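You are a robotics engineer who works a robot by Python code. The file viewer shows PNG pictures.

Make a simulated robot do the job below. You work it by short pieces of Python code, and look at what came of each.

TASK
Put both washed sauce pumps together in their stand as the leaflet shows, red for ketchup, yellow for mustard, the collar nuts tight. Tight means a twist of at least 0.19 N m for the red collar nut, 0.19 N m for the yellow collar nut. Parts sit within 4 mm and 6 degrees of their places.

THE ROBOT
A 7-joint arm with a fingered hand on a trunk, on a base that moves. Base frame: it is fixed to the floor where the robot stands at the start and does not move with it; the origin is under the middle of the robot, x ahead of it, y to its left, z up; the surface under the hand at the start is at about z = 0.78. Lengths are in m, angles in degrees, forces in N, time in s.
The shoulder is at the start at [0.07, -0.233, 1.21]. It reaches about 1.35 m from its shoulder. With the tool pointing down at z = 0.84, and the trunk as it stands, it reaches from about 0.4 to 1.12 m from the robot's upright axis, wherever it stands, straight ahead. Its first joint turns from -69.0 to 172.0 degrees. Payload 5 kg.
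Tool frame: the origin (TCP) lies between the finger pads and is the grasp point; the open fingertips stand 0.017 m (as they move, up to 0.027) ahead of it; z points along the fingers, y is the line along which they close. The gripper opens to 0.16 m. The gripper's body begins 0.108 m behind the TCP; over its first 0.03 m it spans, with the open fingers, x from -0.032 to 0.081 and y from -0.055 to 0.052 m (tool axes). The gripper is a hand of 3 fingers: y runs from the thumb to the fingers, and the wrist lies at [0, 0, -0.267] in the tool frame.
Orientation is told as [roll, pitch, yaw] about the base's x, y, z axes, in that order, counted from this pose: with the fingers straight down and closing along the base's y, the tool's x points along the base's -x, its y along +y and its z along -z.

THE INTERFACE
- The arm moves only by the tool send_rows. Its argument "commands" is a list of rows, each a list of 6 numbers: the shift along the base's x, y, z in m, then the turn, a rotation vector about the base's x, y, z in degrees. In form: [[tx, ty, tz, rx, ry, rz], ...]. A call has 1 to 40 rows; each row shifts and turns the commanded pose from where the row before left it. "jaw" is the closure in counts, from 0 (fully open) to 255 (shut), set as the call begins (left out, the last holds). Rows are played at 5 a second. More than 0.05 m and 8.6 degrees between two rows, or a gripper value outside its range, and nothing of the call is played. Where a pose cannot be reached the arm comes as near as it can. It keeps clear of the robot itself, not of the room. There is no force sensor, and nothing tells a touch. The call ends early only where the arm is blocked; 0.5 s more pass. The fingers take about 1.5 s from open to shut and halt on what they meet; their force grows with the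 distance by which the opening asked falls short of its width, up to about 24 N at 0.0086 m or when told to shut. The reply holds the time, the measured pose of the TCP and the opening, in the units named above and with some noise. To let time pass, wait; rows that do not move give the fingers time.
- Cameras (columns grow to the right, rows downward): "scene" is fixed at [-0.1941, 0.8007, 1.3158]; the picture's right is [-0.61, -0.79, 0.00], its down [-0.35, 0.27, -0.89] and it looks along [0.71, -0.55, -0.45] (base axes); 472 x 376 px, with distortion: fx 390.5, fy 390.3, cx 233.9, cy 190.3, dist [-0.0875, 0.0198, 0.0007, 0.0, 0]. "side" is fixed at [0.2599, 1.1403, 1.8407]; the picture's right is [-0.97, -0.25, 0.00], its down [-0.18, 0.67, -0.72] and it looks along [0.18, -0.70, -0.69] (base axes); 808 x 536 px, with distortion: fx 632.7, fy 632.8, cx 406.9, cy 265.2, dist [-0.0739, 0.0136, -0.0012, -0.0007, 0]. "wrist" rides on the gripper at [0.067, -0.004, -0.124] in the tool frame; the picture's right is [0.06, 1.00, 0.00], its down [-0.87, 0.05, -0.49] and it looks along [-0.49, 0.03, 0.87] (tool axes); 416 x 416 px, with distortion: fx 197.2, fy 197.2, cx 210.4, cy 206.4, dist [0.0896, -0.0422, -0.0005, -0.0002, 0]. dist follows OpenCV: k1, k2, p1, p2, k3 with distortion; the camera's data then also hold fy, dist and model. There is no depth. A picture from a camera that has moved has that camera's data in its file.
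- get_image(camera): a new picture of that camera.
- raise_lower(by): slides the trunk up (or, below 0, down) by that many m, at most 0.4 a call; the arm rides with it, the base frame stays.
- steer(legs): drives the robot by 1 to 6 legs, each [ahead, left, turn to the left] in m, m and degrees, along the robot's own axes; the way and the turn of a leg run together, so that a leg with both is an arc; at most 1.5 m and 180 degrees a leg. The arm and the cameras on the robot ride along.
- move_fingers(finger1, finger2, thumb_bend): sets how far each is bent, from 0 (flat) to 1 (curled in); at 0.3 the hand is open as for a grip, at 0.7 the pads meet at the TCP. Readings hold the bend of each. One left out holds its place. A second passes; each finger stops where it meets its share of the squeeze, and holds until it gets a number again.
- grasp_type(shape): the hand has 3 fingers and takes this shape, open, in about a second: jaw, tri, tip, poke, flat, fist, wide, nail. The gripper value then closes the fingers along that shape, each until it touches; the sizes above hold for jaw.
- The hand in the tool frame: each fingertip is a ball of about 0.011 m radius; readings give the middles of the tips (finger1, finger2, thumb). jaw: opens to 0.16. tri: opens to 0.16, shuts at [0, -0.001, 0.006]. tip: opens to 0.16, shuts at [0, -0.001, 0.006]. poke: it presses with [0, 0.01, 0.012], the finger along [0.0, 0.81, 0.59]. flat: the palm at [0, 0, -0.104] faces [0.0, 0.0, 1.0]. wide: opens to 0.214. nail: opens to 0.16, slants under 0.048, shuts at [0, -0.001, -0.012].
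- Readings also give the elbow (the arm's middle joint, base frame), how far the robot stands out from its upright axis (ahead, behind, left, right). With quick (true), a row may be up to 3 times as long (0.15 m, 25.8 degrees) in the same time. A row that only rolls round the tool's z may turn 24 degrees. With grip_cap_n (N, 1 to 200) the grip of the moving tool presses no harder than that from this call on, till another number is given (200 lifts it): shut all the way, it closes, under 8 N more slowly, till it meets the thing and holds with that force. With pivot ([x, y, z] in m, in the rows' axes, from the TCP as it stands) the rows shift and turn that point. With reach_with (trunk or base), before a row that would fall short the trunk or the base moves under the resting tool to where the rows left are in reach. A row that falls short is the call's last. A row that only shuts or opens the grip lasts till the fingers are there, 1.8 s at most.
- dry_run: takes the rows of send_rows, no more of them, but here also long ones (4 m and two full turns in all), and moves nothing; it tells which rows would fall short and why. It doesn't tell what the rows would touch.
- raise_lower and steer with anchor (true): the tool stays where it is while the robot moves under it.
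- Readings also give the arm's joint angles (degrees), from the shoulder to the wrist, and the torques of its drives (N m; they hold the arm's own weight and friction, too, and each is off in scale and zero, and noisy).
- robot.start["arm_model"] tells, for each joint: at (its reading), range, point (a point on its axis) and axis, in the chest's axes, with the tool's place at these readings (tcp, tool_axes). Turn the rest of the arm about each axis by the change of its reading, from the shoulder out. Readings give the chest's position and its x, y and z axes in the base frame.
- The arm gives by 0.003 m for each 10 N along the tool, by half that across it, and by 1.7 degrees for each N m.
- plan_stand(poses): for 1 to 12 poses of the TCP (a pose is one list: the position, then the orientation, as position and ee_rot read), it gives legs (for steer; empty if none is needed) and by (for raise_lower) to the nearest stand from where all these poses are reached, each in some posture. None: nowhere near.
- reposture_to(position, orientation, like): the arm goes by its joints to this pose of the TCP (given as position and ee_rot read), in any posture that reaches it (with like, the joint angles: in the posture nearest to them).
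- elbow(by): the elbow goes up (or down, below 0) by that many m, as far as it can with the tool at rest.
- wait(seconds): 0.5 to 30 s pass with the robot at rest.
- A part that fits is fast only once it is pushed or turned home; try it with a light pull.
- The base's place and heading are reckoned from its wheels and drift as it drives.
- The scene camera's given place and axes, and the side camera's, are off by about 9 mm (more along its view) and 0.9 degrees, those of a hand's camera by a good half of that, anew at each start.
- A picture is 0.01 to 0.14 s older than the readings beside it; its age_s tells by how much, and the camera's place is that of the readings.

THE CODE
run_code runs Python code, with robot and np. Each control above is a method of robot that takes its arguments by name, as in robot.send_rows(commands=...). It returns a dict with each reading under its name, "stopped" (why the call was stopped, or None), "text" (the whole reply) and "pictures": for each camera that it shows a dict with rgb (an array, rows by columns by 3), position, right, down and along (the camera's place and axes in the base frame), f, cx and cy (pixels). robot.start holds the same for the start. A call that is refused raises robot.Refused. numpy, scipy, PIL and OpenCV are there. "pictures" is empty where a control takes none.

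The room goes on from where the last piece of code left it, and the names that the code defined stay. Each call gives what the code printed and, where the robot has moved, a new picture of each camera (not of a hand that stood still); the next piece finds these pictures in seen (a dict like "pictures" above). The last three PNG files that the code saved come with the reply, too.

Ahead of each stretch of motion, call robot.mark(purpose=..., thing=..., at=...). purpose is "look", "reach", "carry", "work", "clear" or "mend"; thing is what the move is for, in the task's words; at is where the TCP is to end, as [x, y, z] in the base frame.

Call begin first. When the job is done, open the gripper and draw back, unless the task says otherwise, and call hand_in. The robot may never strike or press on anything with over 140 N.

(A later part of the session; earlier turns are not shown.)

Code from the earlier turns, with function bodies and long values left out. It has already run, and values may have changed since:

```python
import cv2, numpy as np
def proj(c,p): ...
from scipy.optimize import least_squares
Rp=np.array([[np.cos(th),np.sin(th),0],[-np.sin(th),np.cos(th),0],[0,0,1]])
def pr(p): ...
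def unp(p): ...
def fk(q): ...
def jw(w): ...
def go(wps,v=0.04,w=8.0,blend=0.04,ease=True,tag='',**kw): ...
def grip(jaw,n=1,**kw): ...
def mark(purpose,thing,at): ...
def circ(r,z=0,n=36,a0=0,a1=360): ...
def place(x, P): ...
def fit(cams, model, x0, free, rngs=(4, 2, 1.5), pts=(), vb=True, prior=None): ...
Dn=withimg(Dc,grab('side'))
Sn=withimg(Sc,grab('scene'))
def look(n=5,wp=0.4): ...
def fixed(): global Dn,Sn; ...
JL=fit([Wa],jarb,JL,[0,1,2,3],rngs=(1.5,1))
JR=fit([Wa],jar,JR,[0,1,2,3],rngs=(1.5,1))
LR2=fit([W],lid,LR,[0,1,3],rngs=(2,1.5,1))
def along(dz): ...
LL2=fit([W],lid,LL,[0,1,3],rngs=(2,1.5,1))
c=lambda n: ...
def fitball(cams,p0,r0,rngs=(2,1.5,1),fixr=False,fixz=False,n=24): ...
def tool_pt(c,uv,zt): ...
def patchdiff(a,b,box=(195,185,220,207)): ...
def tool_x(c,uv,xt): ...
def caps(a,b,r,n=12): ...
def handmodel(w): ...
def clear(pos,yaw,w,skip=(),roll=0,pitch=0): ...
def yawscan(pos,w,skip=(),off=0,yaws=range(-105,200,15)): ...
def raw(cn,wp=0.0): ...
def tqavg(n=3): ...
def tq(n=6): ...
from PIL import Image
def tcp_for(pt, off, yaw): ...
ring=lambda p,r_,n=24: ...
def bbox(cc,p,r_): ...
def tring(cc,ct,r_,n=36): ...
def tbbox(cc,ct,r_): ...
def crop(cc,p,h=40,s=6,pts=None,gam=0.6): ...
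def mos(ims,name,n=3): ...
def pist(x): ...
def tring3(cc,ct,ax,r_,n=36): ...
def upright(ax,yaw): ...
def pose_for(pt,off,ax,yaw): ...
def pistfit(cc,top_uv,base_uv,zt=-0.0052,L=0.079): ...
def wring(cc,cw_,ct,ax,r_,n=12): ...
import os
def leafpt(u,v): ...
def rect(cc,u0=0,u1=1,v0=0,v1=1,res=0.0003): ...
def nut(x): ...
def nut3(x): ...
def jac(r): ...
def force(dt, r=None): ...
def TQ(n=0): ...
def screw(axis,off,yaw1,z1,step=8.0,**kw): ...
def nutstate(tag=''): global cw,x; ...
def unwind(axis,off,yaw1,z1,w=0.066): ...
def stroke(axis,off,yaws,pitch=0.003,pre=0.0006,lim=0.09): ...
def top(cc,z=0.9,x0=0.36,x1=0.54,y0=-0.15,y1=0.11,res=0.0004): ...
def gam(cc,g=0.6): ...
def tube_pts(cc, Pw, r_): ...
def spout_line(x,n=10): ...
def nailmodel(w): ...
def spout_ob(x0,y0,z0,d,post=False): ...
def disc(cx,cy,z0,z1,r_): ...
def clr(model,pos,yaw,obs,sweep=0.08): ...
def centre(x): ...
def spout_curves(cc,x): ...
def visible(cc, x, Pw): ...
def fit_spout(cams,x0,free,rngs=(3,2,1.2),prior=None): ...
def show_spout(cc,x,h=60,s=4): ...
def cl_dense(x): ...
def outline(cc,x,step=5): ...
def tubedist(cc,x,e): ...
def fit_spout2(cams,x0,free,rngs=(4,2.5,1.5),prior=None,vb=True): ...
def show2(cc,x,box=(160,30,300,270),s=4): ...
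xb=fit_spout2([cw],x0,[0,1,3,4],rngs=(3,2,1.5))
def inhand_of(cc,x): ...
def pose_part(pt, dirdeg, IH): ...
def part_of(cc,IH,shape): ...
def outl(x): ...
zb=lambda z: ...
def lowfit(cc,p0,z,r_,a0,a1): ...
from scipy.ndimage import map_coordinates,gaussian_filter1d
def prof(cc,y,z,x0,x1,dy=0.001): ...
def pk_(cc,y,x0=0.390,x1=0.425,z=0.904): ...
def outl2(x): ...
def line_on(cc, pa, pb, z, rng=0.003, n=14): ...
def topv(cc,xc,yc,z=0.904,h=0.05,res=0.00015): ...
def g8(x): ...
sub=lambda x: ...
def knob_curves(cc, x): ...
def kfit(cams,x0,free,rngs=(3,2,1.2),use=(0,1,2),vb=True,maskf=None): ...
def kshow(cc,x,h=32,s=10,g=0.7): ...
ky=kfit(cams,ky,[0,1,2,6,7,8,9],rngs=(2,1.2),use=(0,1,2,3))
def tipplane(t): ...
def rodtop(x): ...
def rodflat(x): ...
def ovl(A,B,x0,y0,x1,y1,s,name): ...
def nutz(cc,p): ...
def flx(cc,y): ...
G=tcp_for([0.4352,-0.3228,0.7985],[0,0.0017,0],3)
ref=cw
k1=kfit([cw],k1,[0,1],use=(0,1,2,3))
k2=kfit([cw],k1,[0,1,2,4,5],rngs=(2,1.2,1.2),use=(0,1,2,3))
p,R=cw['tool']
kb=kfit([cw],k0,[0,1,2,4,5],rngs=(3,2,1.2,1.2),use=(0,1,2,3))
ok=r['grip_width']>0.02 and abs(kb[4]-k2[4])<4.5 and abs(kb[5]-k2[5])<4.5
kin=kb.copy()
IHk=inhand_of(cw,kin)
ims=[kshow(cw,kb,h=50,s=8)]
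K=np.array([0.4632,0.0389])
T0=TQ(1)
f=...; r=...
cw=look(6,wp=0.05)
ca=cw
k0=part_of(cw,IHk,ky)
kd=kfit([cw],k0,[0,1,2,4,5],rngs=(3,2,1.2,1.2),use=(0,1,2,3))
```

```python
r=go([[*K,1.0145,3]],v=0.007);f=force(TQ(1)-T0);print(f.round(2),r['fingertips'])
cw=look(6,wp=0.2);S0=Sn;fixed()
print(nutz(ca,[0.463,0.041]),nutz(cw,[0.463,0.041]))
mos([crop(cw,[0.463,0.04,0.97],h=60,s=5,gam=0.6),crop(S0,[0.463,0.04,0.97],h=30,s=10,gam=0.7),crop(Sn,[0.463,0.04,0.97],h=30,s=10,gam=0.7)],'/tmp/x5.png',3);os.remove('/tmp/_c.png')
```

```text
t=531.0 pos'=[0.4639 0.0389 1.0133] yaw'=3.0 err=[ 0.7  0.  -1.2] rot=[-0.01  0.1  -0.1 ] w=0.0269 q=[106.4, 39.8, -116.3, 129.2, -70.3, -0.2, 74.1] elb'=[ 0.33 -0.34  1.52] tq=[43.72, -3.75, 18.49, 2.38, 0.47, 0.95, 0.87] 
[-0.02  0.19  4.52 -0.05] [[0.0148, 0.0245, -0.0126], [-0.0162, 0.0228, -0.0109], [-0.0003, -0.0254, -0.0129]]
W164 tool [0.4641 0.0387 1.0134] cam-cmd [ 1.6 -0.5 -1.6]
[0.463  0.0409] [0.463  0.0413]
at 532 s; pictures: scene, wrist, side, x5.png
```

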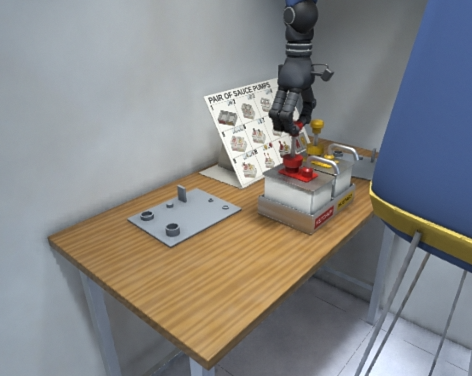

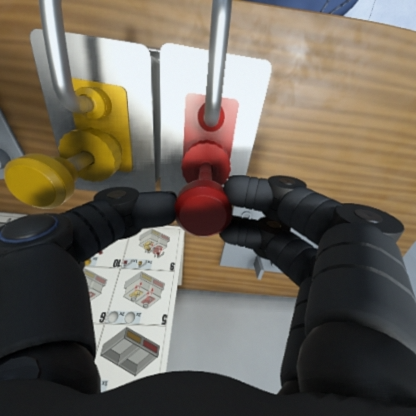

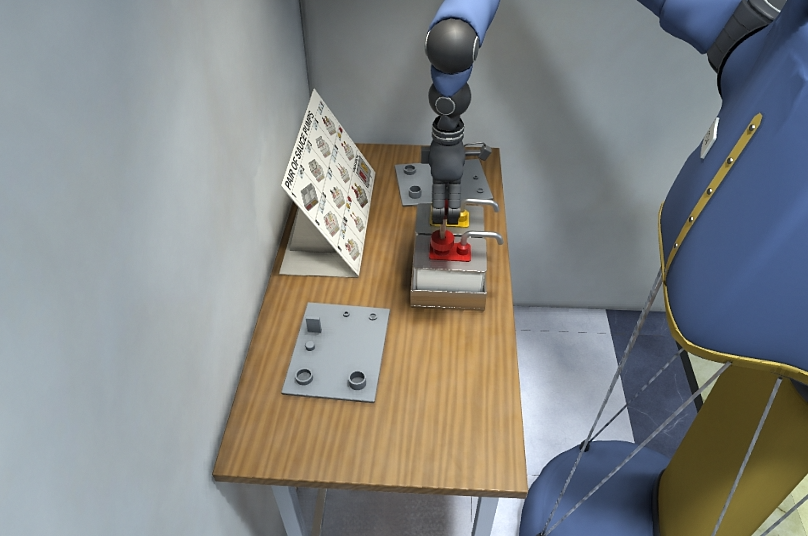

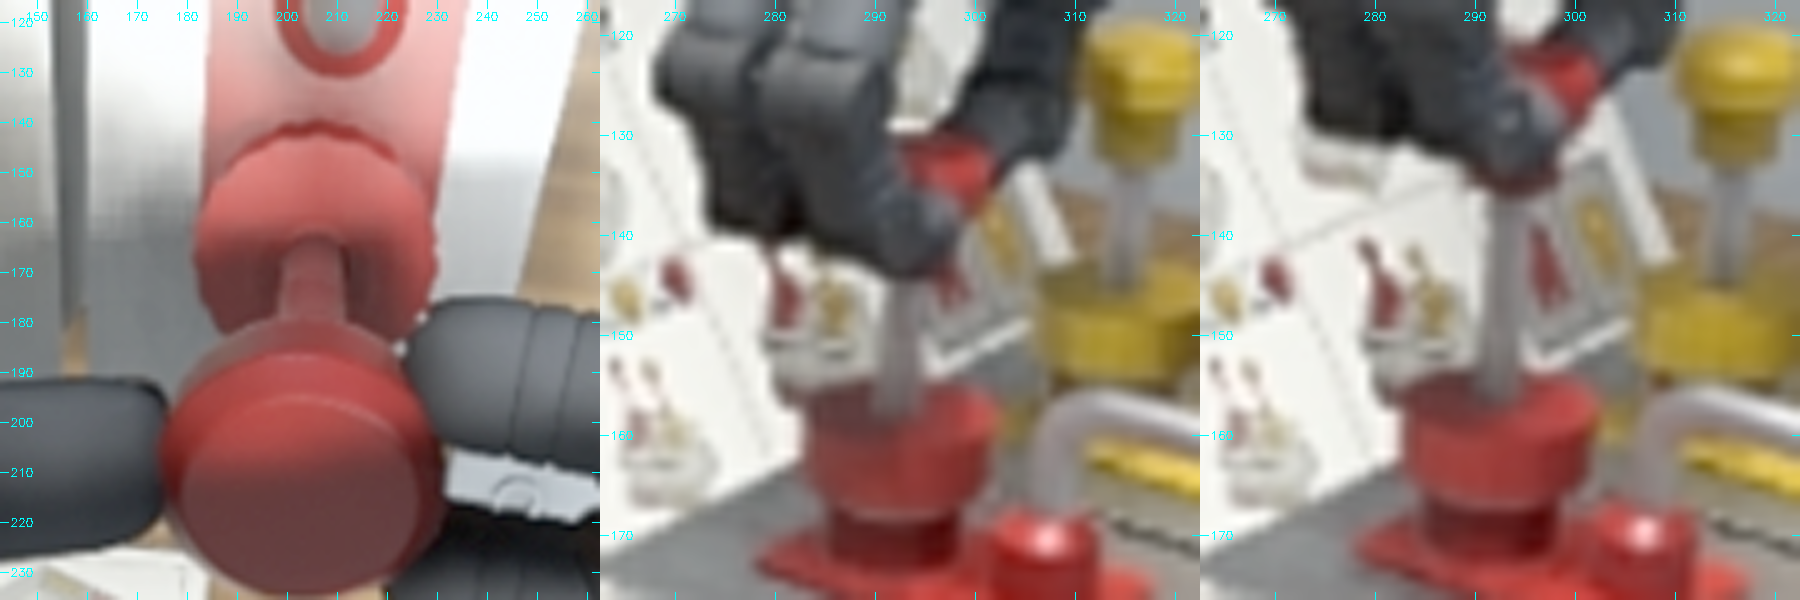

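```python
r=go([[*K,0.9875,3]],v=0.006);f=force(TQ()-T0);print(f.round(2))
mark('clear','red knob',[K[0],K[1],1.09])
grip(jw(0.05),1)
r=go([[*K,1.09,3]],v=0.03)
cw=look(8);fixed()
Image.fromarray(np.hstack([top(cw,0.904,x0=0.32,x1=0.56,res=0.0003),top(c('W164'),0.904,x0=0.32,x1=0.56,res=0.0003)])).save('/tmp/top.png')
mos([crop(Dn,[0.44,-0.02,0.92],h=80,s=5,gam=0.8),crop(Sn,[0.44,-0.02,0.91],h=80,s=5,gam=0.8)],'/tmp/fin.png',2);os.remove('/tmp/_c.png')
```

```text
t=533.4 pos'=[0.4639 0.0397 0.9897] yaw'=3.0 err=[0.7 0.8 2.2] rot=[ 0.1   0.01 -0.1 ] w=0.0274 q=[104.9, 39.4, -117.7, 128.5, -68.9, -2.3, 73.5] elb'=[ 0.34 -0.33  1.51] tq=[38.07, -2.87, 13.67, 4.52, 0.3, 1.29, 0.8] 
[-1.73 -0.15 -5.76 -0.01]
grip t=534.6 pos'=[0.4625 0.0385 0.9878] yaw'=3.0 err=[-0.7 -0.4  0.3] rot=[ 0.09  0.11 -0.1 ] w=0.0494 q=[104.7, 39.3, -117.8, 128.5, -68.9, -2.5, 73.5] elb'=[ 0.34 -0.33  1.5 ] tq=[40.71, -2.7, 16.32, 3.7, 0.52, 0.9, 0.76] 
   tips [[0.0148, 0.0352, -0.0101], [-0.0146, 0.0362, -0.0102], [0.0004, -0.037, -0.0112]] [0.61, 0.61, 0.47]
 t=536.3 pos'=[0.4636 0.0388 1.0909] yaw'=3.0 err=[ 0.4 -0.1  0.9] rot=[ 0.09  0.11 -0.1 ] w=0.0498 q=[116.0, 39.8, -117.0, 131.0, -70.1, 8.4, 75.5] elb'=[ 0.31 -0.33  1.59] tq=[39.14, -5.96, 15.93, 0.41, 0.41, 1.03, 0.8] 
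W165 tool [0.4636 0.0388 1.09  ] cam-cmd [ 0.9 -0.1 -0.8]
at 536 s; pictures: scene, wrist, side, top.png, fin.png
```

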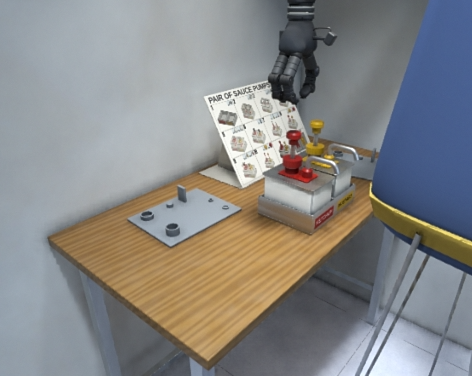

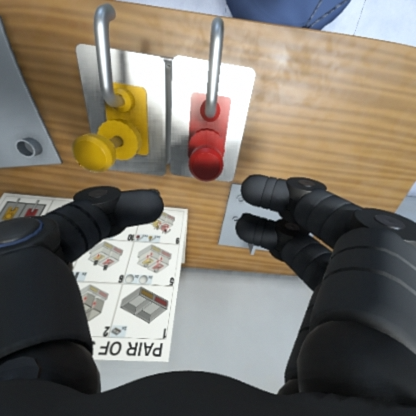

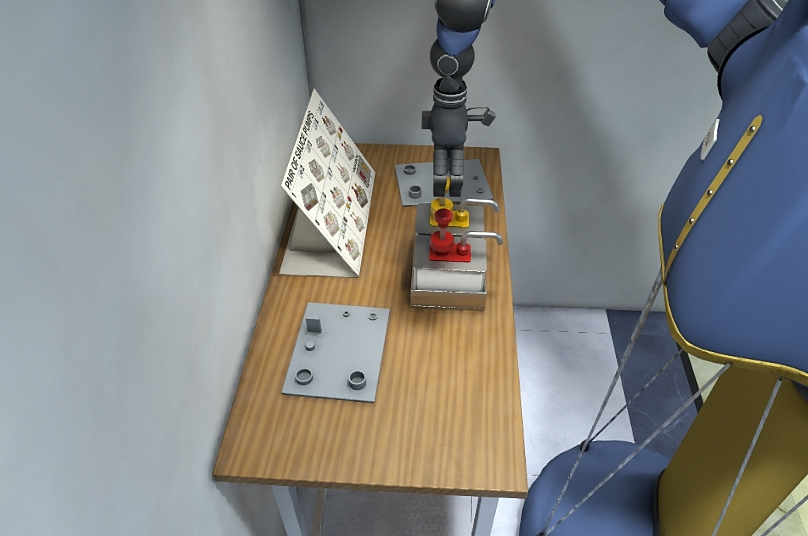

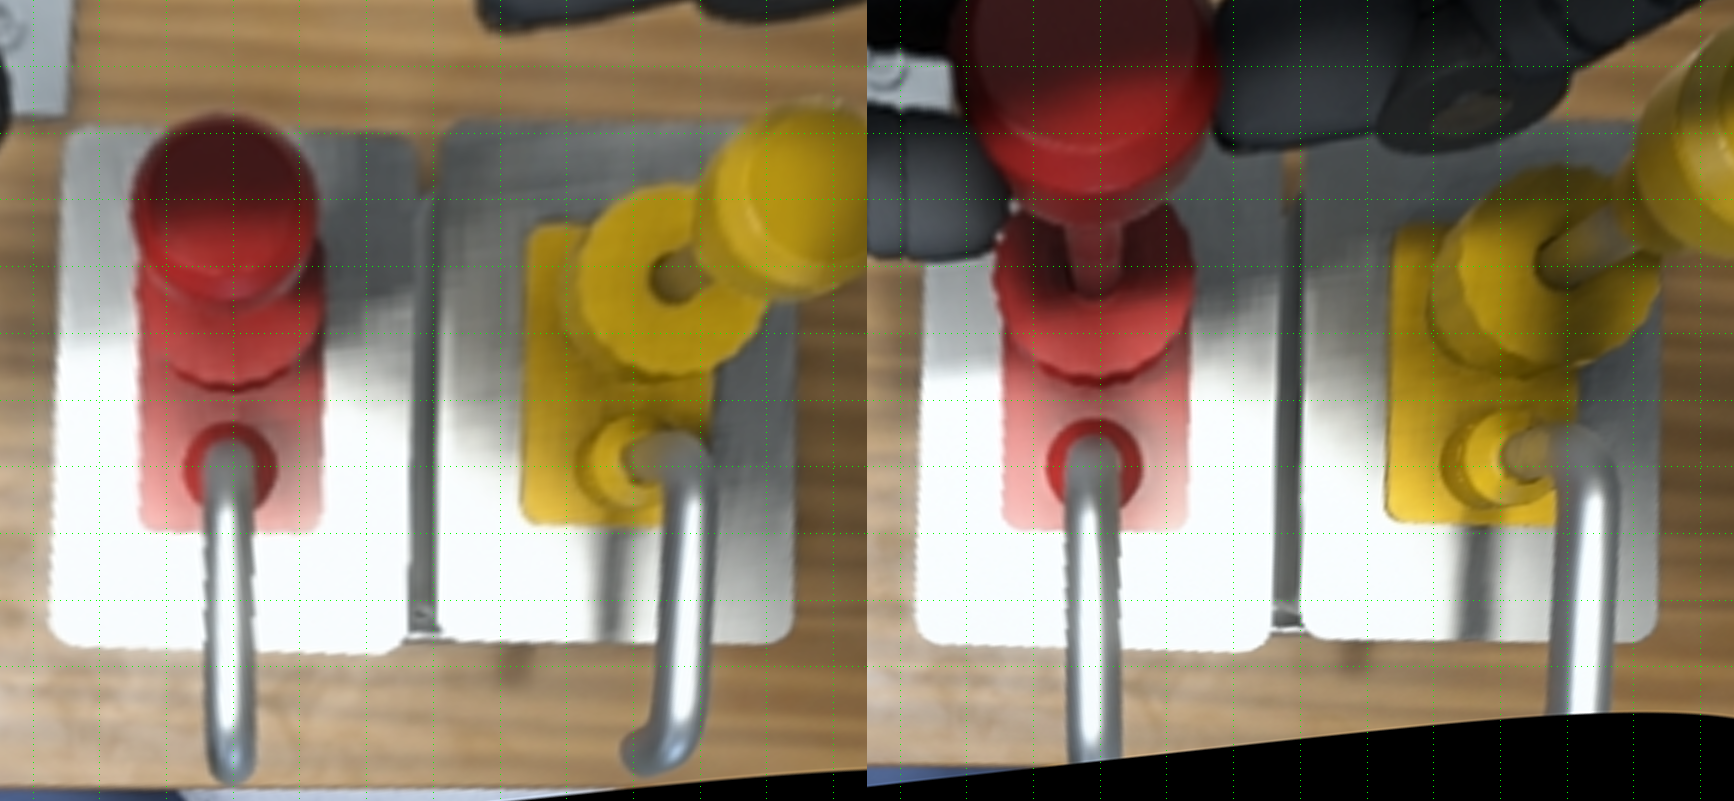

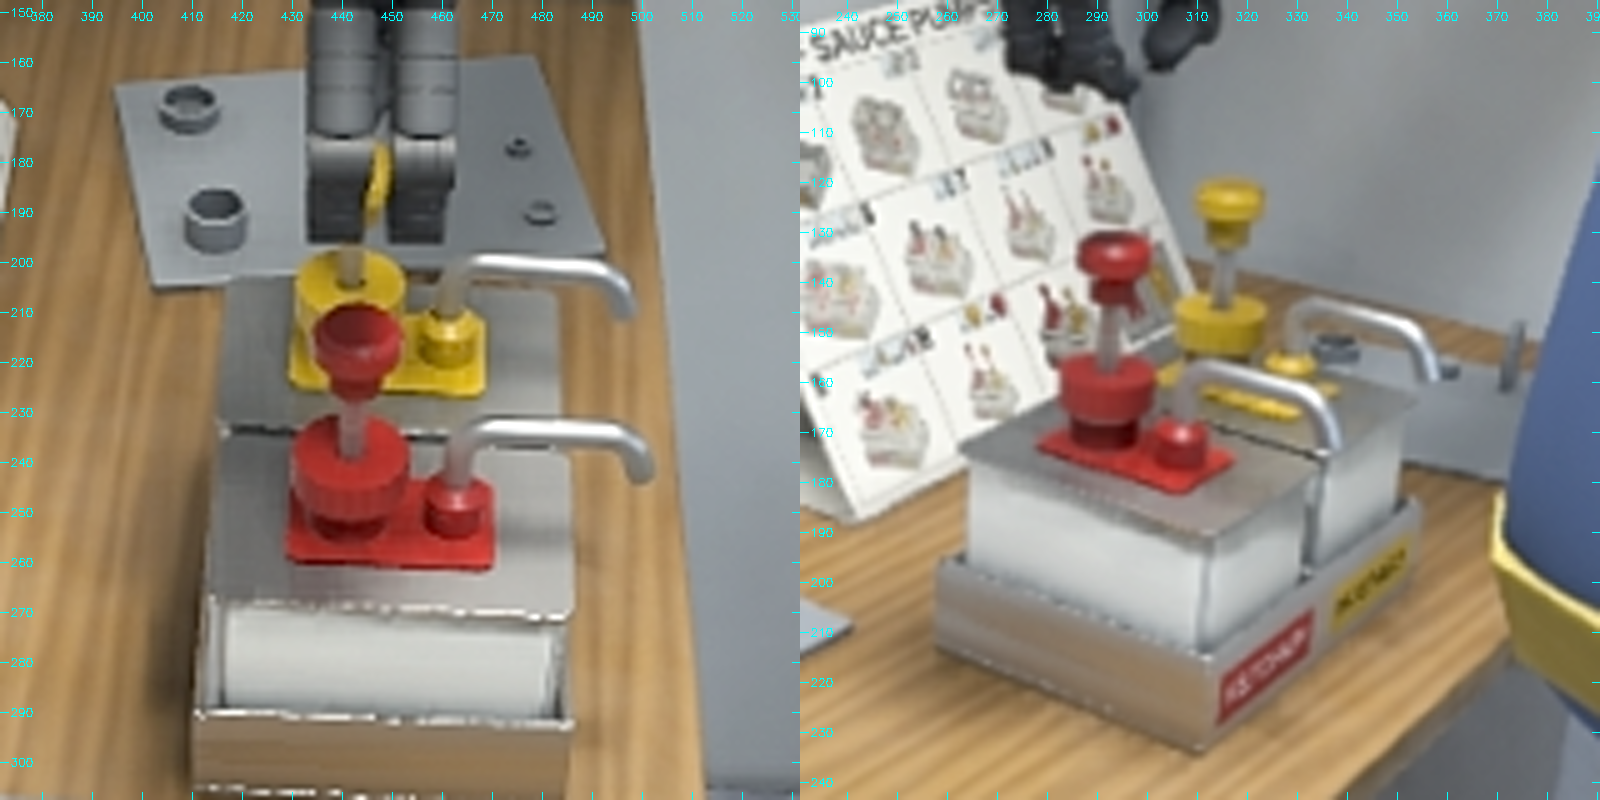

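```python
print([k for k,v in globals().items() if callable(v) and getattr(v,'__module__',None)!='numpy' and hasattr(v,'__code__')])
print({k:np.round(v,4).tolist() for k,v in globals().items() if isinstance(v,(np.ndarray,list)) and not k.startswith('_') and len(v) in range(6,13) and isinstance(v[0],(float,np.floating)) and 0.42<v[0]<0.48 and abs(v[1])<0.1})
for p,d in (([0.4205,-0.0745],177.5),([0.4175,0.0417],180.5)):
    fit_spout2([cw],np.r_[p,0.9062,d,0,0,xb[6:]],[0,1,3],rngs=(3,2,1.2))
for p in ([0.4655,-0.0755],[0.4635,0.0405]):
    kfit([cw,Sn,Dn],np.r_[p,1.0125,ky[3:]],[0,1,2],rngs=(2.5,1.5,1),use=(0,1,2,3))
```

```text
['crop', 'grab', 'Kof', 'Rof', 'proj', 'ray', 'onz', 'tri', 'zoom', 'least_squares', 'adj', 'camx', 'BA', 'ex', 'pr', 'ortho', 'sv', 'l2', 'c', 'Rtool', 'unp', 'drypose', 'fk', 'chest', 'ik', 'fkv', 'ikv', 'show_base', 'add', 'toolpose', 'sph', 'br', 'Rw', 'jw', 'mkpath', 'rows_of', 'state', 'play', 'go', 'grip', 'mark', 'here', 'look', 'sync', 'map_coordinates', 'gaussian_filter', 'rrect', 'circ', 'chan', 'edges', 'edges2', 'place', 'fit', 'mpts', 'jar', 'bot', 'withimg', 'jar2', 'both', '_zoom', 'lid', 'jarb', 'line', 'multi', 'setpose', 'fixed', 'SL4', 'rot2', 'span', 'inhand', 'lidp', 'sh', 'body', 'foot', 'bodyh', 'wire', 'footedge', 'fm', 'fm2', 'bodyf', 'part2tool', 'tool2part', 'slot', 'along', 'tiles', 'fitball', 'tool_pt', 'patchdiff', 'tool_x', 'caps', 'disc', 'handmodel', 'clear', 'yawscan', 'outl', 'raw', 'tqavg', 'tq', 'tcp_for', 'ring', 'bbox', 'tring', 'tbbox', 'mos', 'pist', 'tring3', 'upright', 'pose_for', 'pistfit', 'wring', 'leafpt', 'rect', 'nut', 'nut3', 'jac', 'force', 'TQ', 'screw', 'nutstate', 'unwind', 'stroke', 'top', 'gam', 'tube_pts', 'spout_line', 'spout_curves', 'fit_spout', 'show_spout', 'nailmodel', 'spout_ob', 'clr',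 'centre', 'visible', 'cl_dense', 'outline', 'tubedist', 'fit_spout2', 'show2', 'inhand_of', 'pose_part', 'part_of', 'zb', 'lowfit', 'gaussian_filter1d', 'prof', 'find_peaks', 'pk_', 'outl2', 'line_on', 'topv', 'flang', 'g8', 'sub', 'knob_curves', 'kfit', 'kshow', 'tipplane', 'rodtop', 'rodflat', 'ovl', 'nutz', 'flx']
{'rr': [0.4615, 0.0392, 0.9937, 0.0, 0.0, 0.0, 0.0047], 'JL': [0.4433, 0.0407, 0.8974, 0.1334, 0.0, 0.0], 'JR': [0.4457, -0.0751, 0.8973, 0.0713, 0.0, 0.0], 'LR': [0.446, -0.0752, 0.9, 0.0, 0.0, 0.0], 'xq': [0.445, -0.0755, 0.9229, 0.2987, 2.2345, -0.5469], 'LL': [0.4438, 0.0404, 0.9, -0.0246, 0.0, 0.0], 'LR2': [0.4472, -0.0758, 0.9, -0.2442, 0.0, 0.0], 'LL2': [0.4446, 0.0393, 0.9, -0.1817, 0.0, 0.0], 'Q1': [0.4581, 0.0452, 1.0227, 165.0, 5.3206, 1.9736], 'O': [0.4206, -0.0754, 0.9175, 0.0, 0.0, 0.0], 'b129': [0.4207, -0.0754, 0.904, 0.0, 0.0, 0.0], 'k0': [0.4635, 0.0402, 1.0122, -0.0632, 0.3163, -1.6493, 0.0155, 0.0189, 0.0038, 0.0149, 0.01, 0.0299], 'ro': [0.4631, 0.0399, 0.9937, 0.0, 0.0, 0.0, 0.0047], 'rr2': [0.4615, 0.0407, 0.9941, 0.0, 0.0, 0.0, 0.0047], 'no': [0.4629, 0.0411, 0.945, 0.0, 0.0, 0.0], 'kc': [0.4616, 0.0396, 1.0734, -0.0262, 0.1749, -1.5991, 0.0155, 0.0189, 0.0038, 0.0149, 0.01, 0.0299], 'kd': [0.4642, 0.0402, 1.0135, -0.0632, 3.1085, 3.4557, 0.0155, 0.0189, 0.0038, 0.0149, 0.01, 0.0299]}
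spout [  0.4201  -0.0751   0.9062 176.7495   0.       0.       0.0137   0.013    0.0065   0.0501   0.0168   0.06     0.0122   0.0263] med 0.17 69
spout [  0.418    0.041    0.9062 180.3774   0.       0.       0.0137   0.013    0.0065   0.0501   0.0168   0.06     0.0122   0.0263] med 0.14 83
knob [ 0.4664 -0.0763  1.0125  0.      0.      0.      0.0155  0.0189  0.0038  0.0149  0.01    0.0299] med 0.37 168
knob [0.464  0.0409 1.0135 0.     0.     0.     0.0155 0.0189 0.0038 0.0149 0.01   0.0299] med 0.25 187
at 536 s; pictures: none, as the robot has not moved
```

```python
for n in ['W151','W156','W158','W162','W164']:
    fit_spout2([c(n)],np.r_[0.4203,-0.075,0.9062,177,0,0,xb[6:]],[0,1,3],rngs=(3,2,1.2))
def line2(cc,pa,pb,z,rng=0.004,n=20):
    pa=np.array(pa);pb=np.array(pb);d=(pb-pa)/np.linalg.norm(pb-pa);nn=np.array([-d[1],d[0]])
    ss=np.arange(-rng,rng,0.00005);out=[]
    for t in np.linspace(0,1,n):
        p=pa+(pb-pa)*t;u=proj(cc,np.c_[p+ss[:,None]*nn,np.full(len(ss),z)]@Rp)
        col=np.stack([map_coordinates(cc['rgb'][...,k].astype(float),[u[:,1],u[:,0]],order=3) for k in range(3)],1)
        g=np.linalg.norm(gaussian_filter1d(col,6,order=1,axis=0),axis=1);out.append((t*np.linalg.norm(pb-pa),ss[np.argmax(g)]))
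    o=np.array(out);s=least_squares(lambda y:(y[0]+y[1]*(o[:,0]-o[:,0].mean())-o[:,1])*1e4,[0,0],loss='cauchy')
    return float(round(np.degrees(np.arctan(s.x[1])),2)),((pa+pb)/2+s.x[0]*nn).round(4).tolist()
for n in ['W158','W165']:
    cc=c(n);print(n)
    print(' ylid right',line2(cc,[0.38,-0.128],[0.47,-0.128],0.9),'left',line2(cc,[0.38,-0.021],[0.44,-0.021],0.9,0.003),'front',line2(cc,[0.368,-0.115],[0.368,-0.035],0.9))
    print(' yflange left',line2(cc,[0.408,-0.047],[0.445,-0.047],0.904),'right',line2(cc,[0.408,-0.103],[0.445,-0.103],0.904))
cc=c('W165')
print(' rlid left',line2(cc,[0.38,0.093],[0.51,0.090],0.9),'right',line2(cc,[0.38,-0.012],[0.45,-0.014],0.9,0.003),'front',line2(cc,[0.366,0.0],[0.366,0.08],0.9),'back',line2(cc,[0.521,0.0],[0.521,0.08],0.9))
print(' rflange left',line2(cc,[0.405,0.068],[0.45,0.068],0.904),'right',line2(cc,[0.405,0.013],[0.45,0.013],0.904))
print(JL,JR,LL2,LR2)
```

```text
spout [  0.4196  -0.0749   0.9062 176.7959   0.       0.       0.0137   0.013    0.0065   0.0501   0.0168   0.06     0.0122   0.0263] med 0.11 94
spout [  0.4204  -0.0735   0.9062 176.7498   0.       0.       0.0137   0.013    0.0065   0.0501   0.0168   0.06     0.0122   0.0263] med 0.12 98
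spout [  0.4213  -0.0742   0.9062 177.032    0.       0.       0.0137   0.013    0.0065   0.0501   0.0168   0.06     0.0122   0.0263] med 0.12 100
spout [  0.4213  -0.0747   0.9062 176.9403   0.       0.       0.0137   0.013    0.0065   0.0501   0.0168   0.06     0.0122   0.0263] med 0.23 76
spout [  0.4206  -0.0748   0.9062 176.8605   0.       0.       0.0137   0.013    0.0065   0.0501   0.0168   0.06     0.0122   0.0263] med 0.24 77
W158
 ylid right (-0.57, [0.425, -0.1299]) left (-0.31, [0.41, -0.0211]) front (-0.73, [0.3674, -0.075])
 yflange left (-1.21, [0.4265, -0.0469]) right (-1.53, [0.4265, -0.1025])
W165
 ylid right (-0.69, [0.425, -0.1304]) left (0.14, [0.41, -0.0217]) front (-0.44, [0.367, -0.075])
 yflange left (-1.17, [0.4265, -0.046]) right (-6.63, [0.4265, -0.1019])
 rlid left (-0.43, [0.4451, 0.094]) right (0.36, [0.415, -0.0135]) front (-1.43, [0.3645, 0.04]) back (-0.48, [0.5233, 0.04])
 rflange left (0.38, [0.4275, 0.0683]) right (-1.25, [0.4275, 0.0131])
[0.44334399 0.04074227 0.89735633 0.13337225 0.         0.        ] [ 0.44573502 -0.07508829  0.89734339  0.07130561  0.          0.        ] [ 0.44455212  0.03934894  0.9        -0.18168863  0.          0.        ] [ 0.44723954 -0.07584159  0.9        -0.24422702  0.          0.        ]
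at 536 s; pictures: none, as the robot has not moved
```

```python
mark('clear','sauce pumps',[0.47,0.039,1.18])
r=go([[0.47,0.039,1.18,3]],v=0.025,jaw=0)
robot.wait(seconds=1.0)
fixed()
mos([crop(Dn,[0.44,-0.02,0.92],h=80,s=5,gam=0.8),crop(Sn,[0.44,-0.02,0.91],h=80,s=5,gam=0.8)],'/tmp/fin2.png',2);os.remove('/tmp/_c.png')
```

```text
t=538.0 pos'=[0.4704 0.0377 1.1804] yaw'=3.0 err=[ 0.4 -1.3  0.4] rot=[ 0.09  0.11 -0.1 ] w=0.1598 q=[125.8, 39.4, -116.8, 130.2, -70.6, 18.6, 75.0] elb'=[ 0.27 -0.32  1.66] tq=[37.9, -8.56, 16.15, -1.63, 0.4, 0.92, 0.88]
at 539 s; pictures: scene, wrist, side, fin2.png
```

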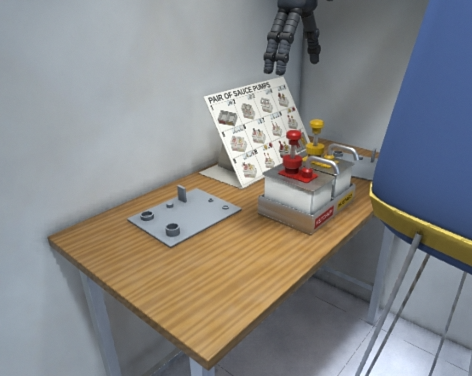

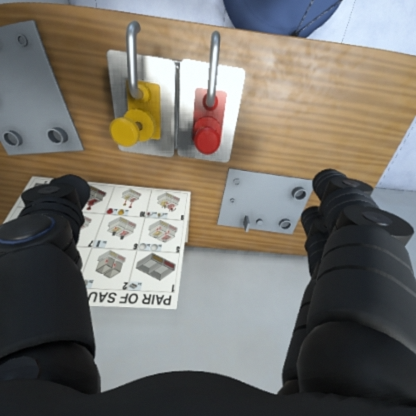

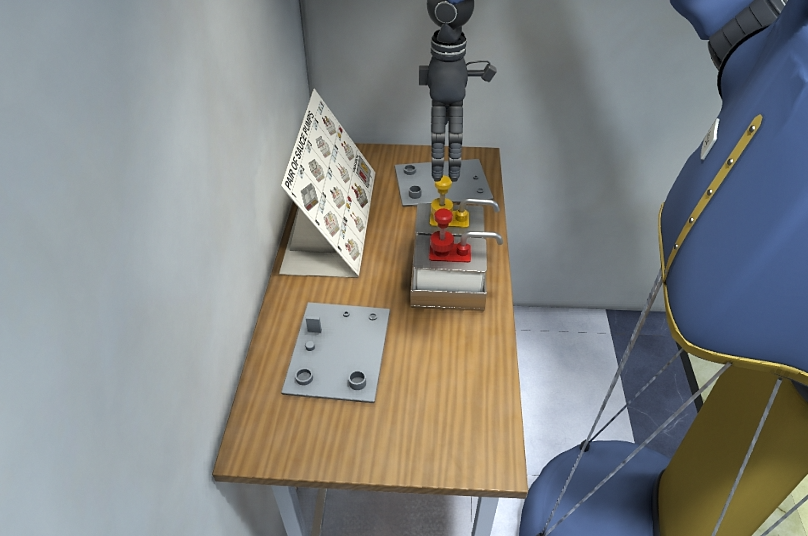

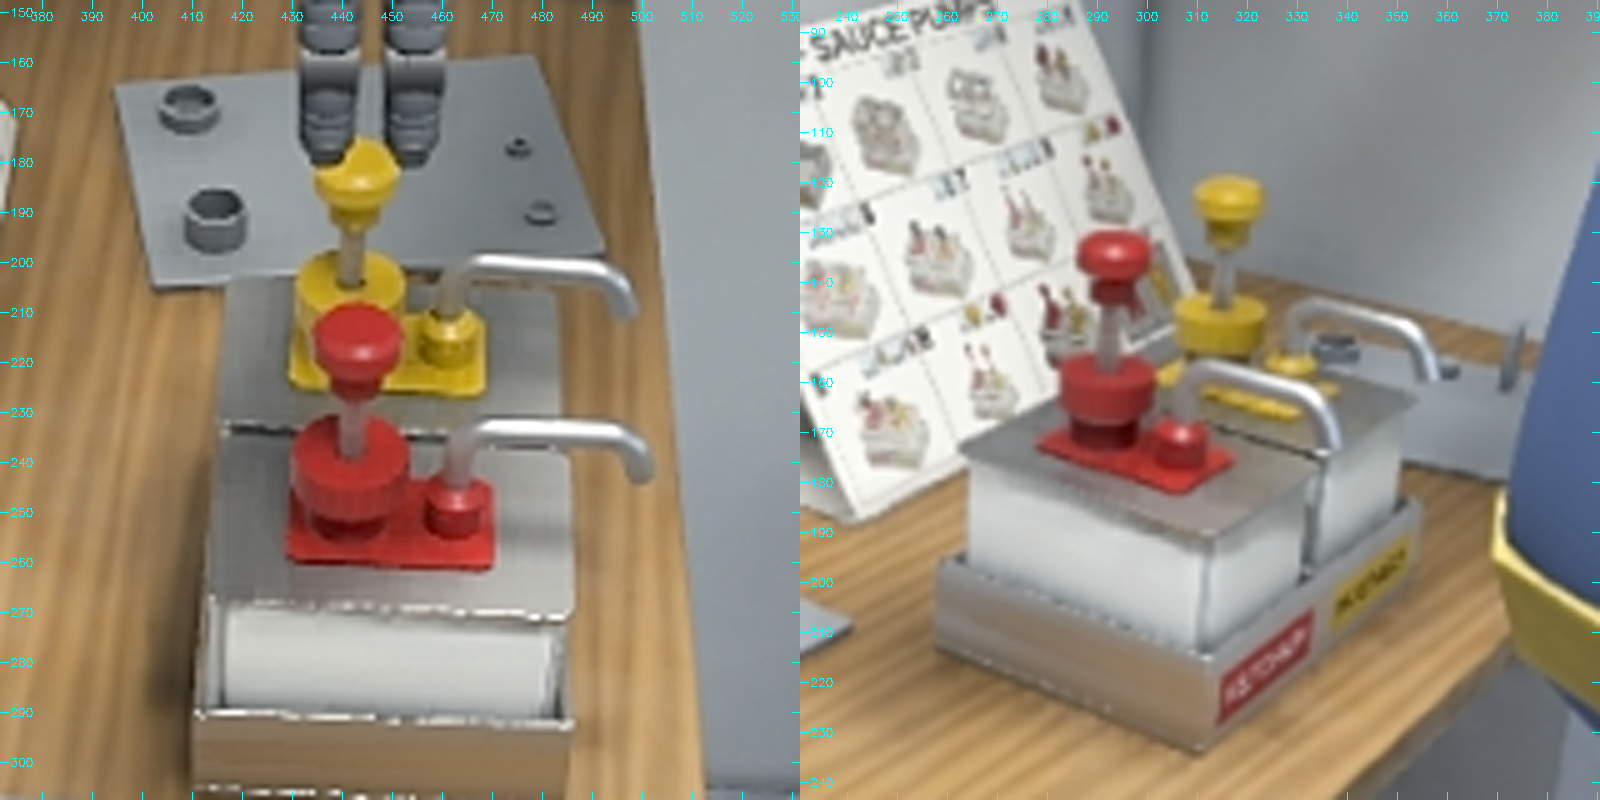

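Request:
hand_in()

```text
Handed in.
```

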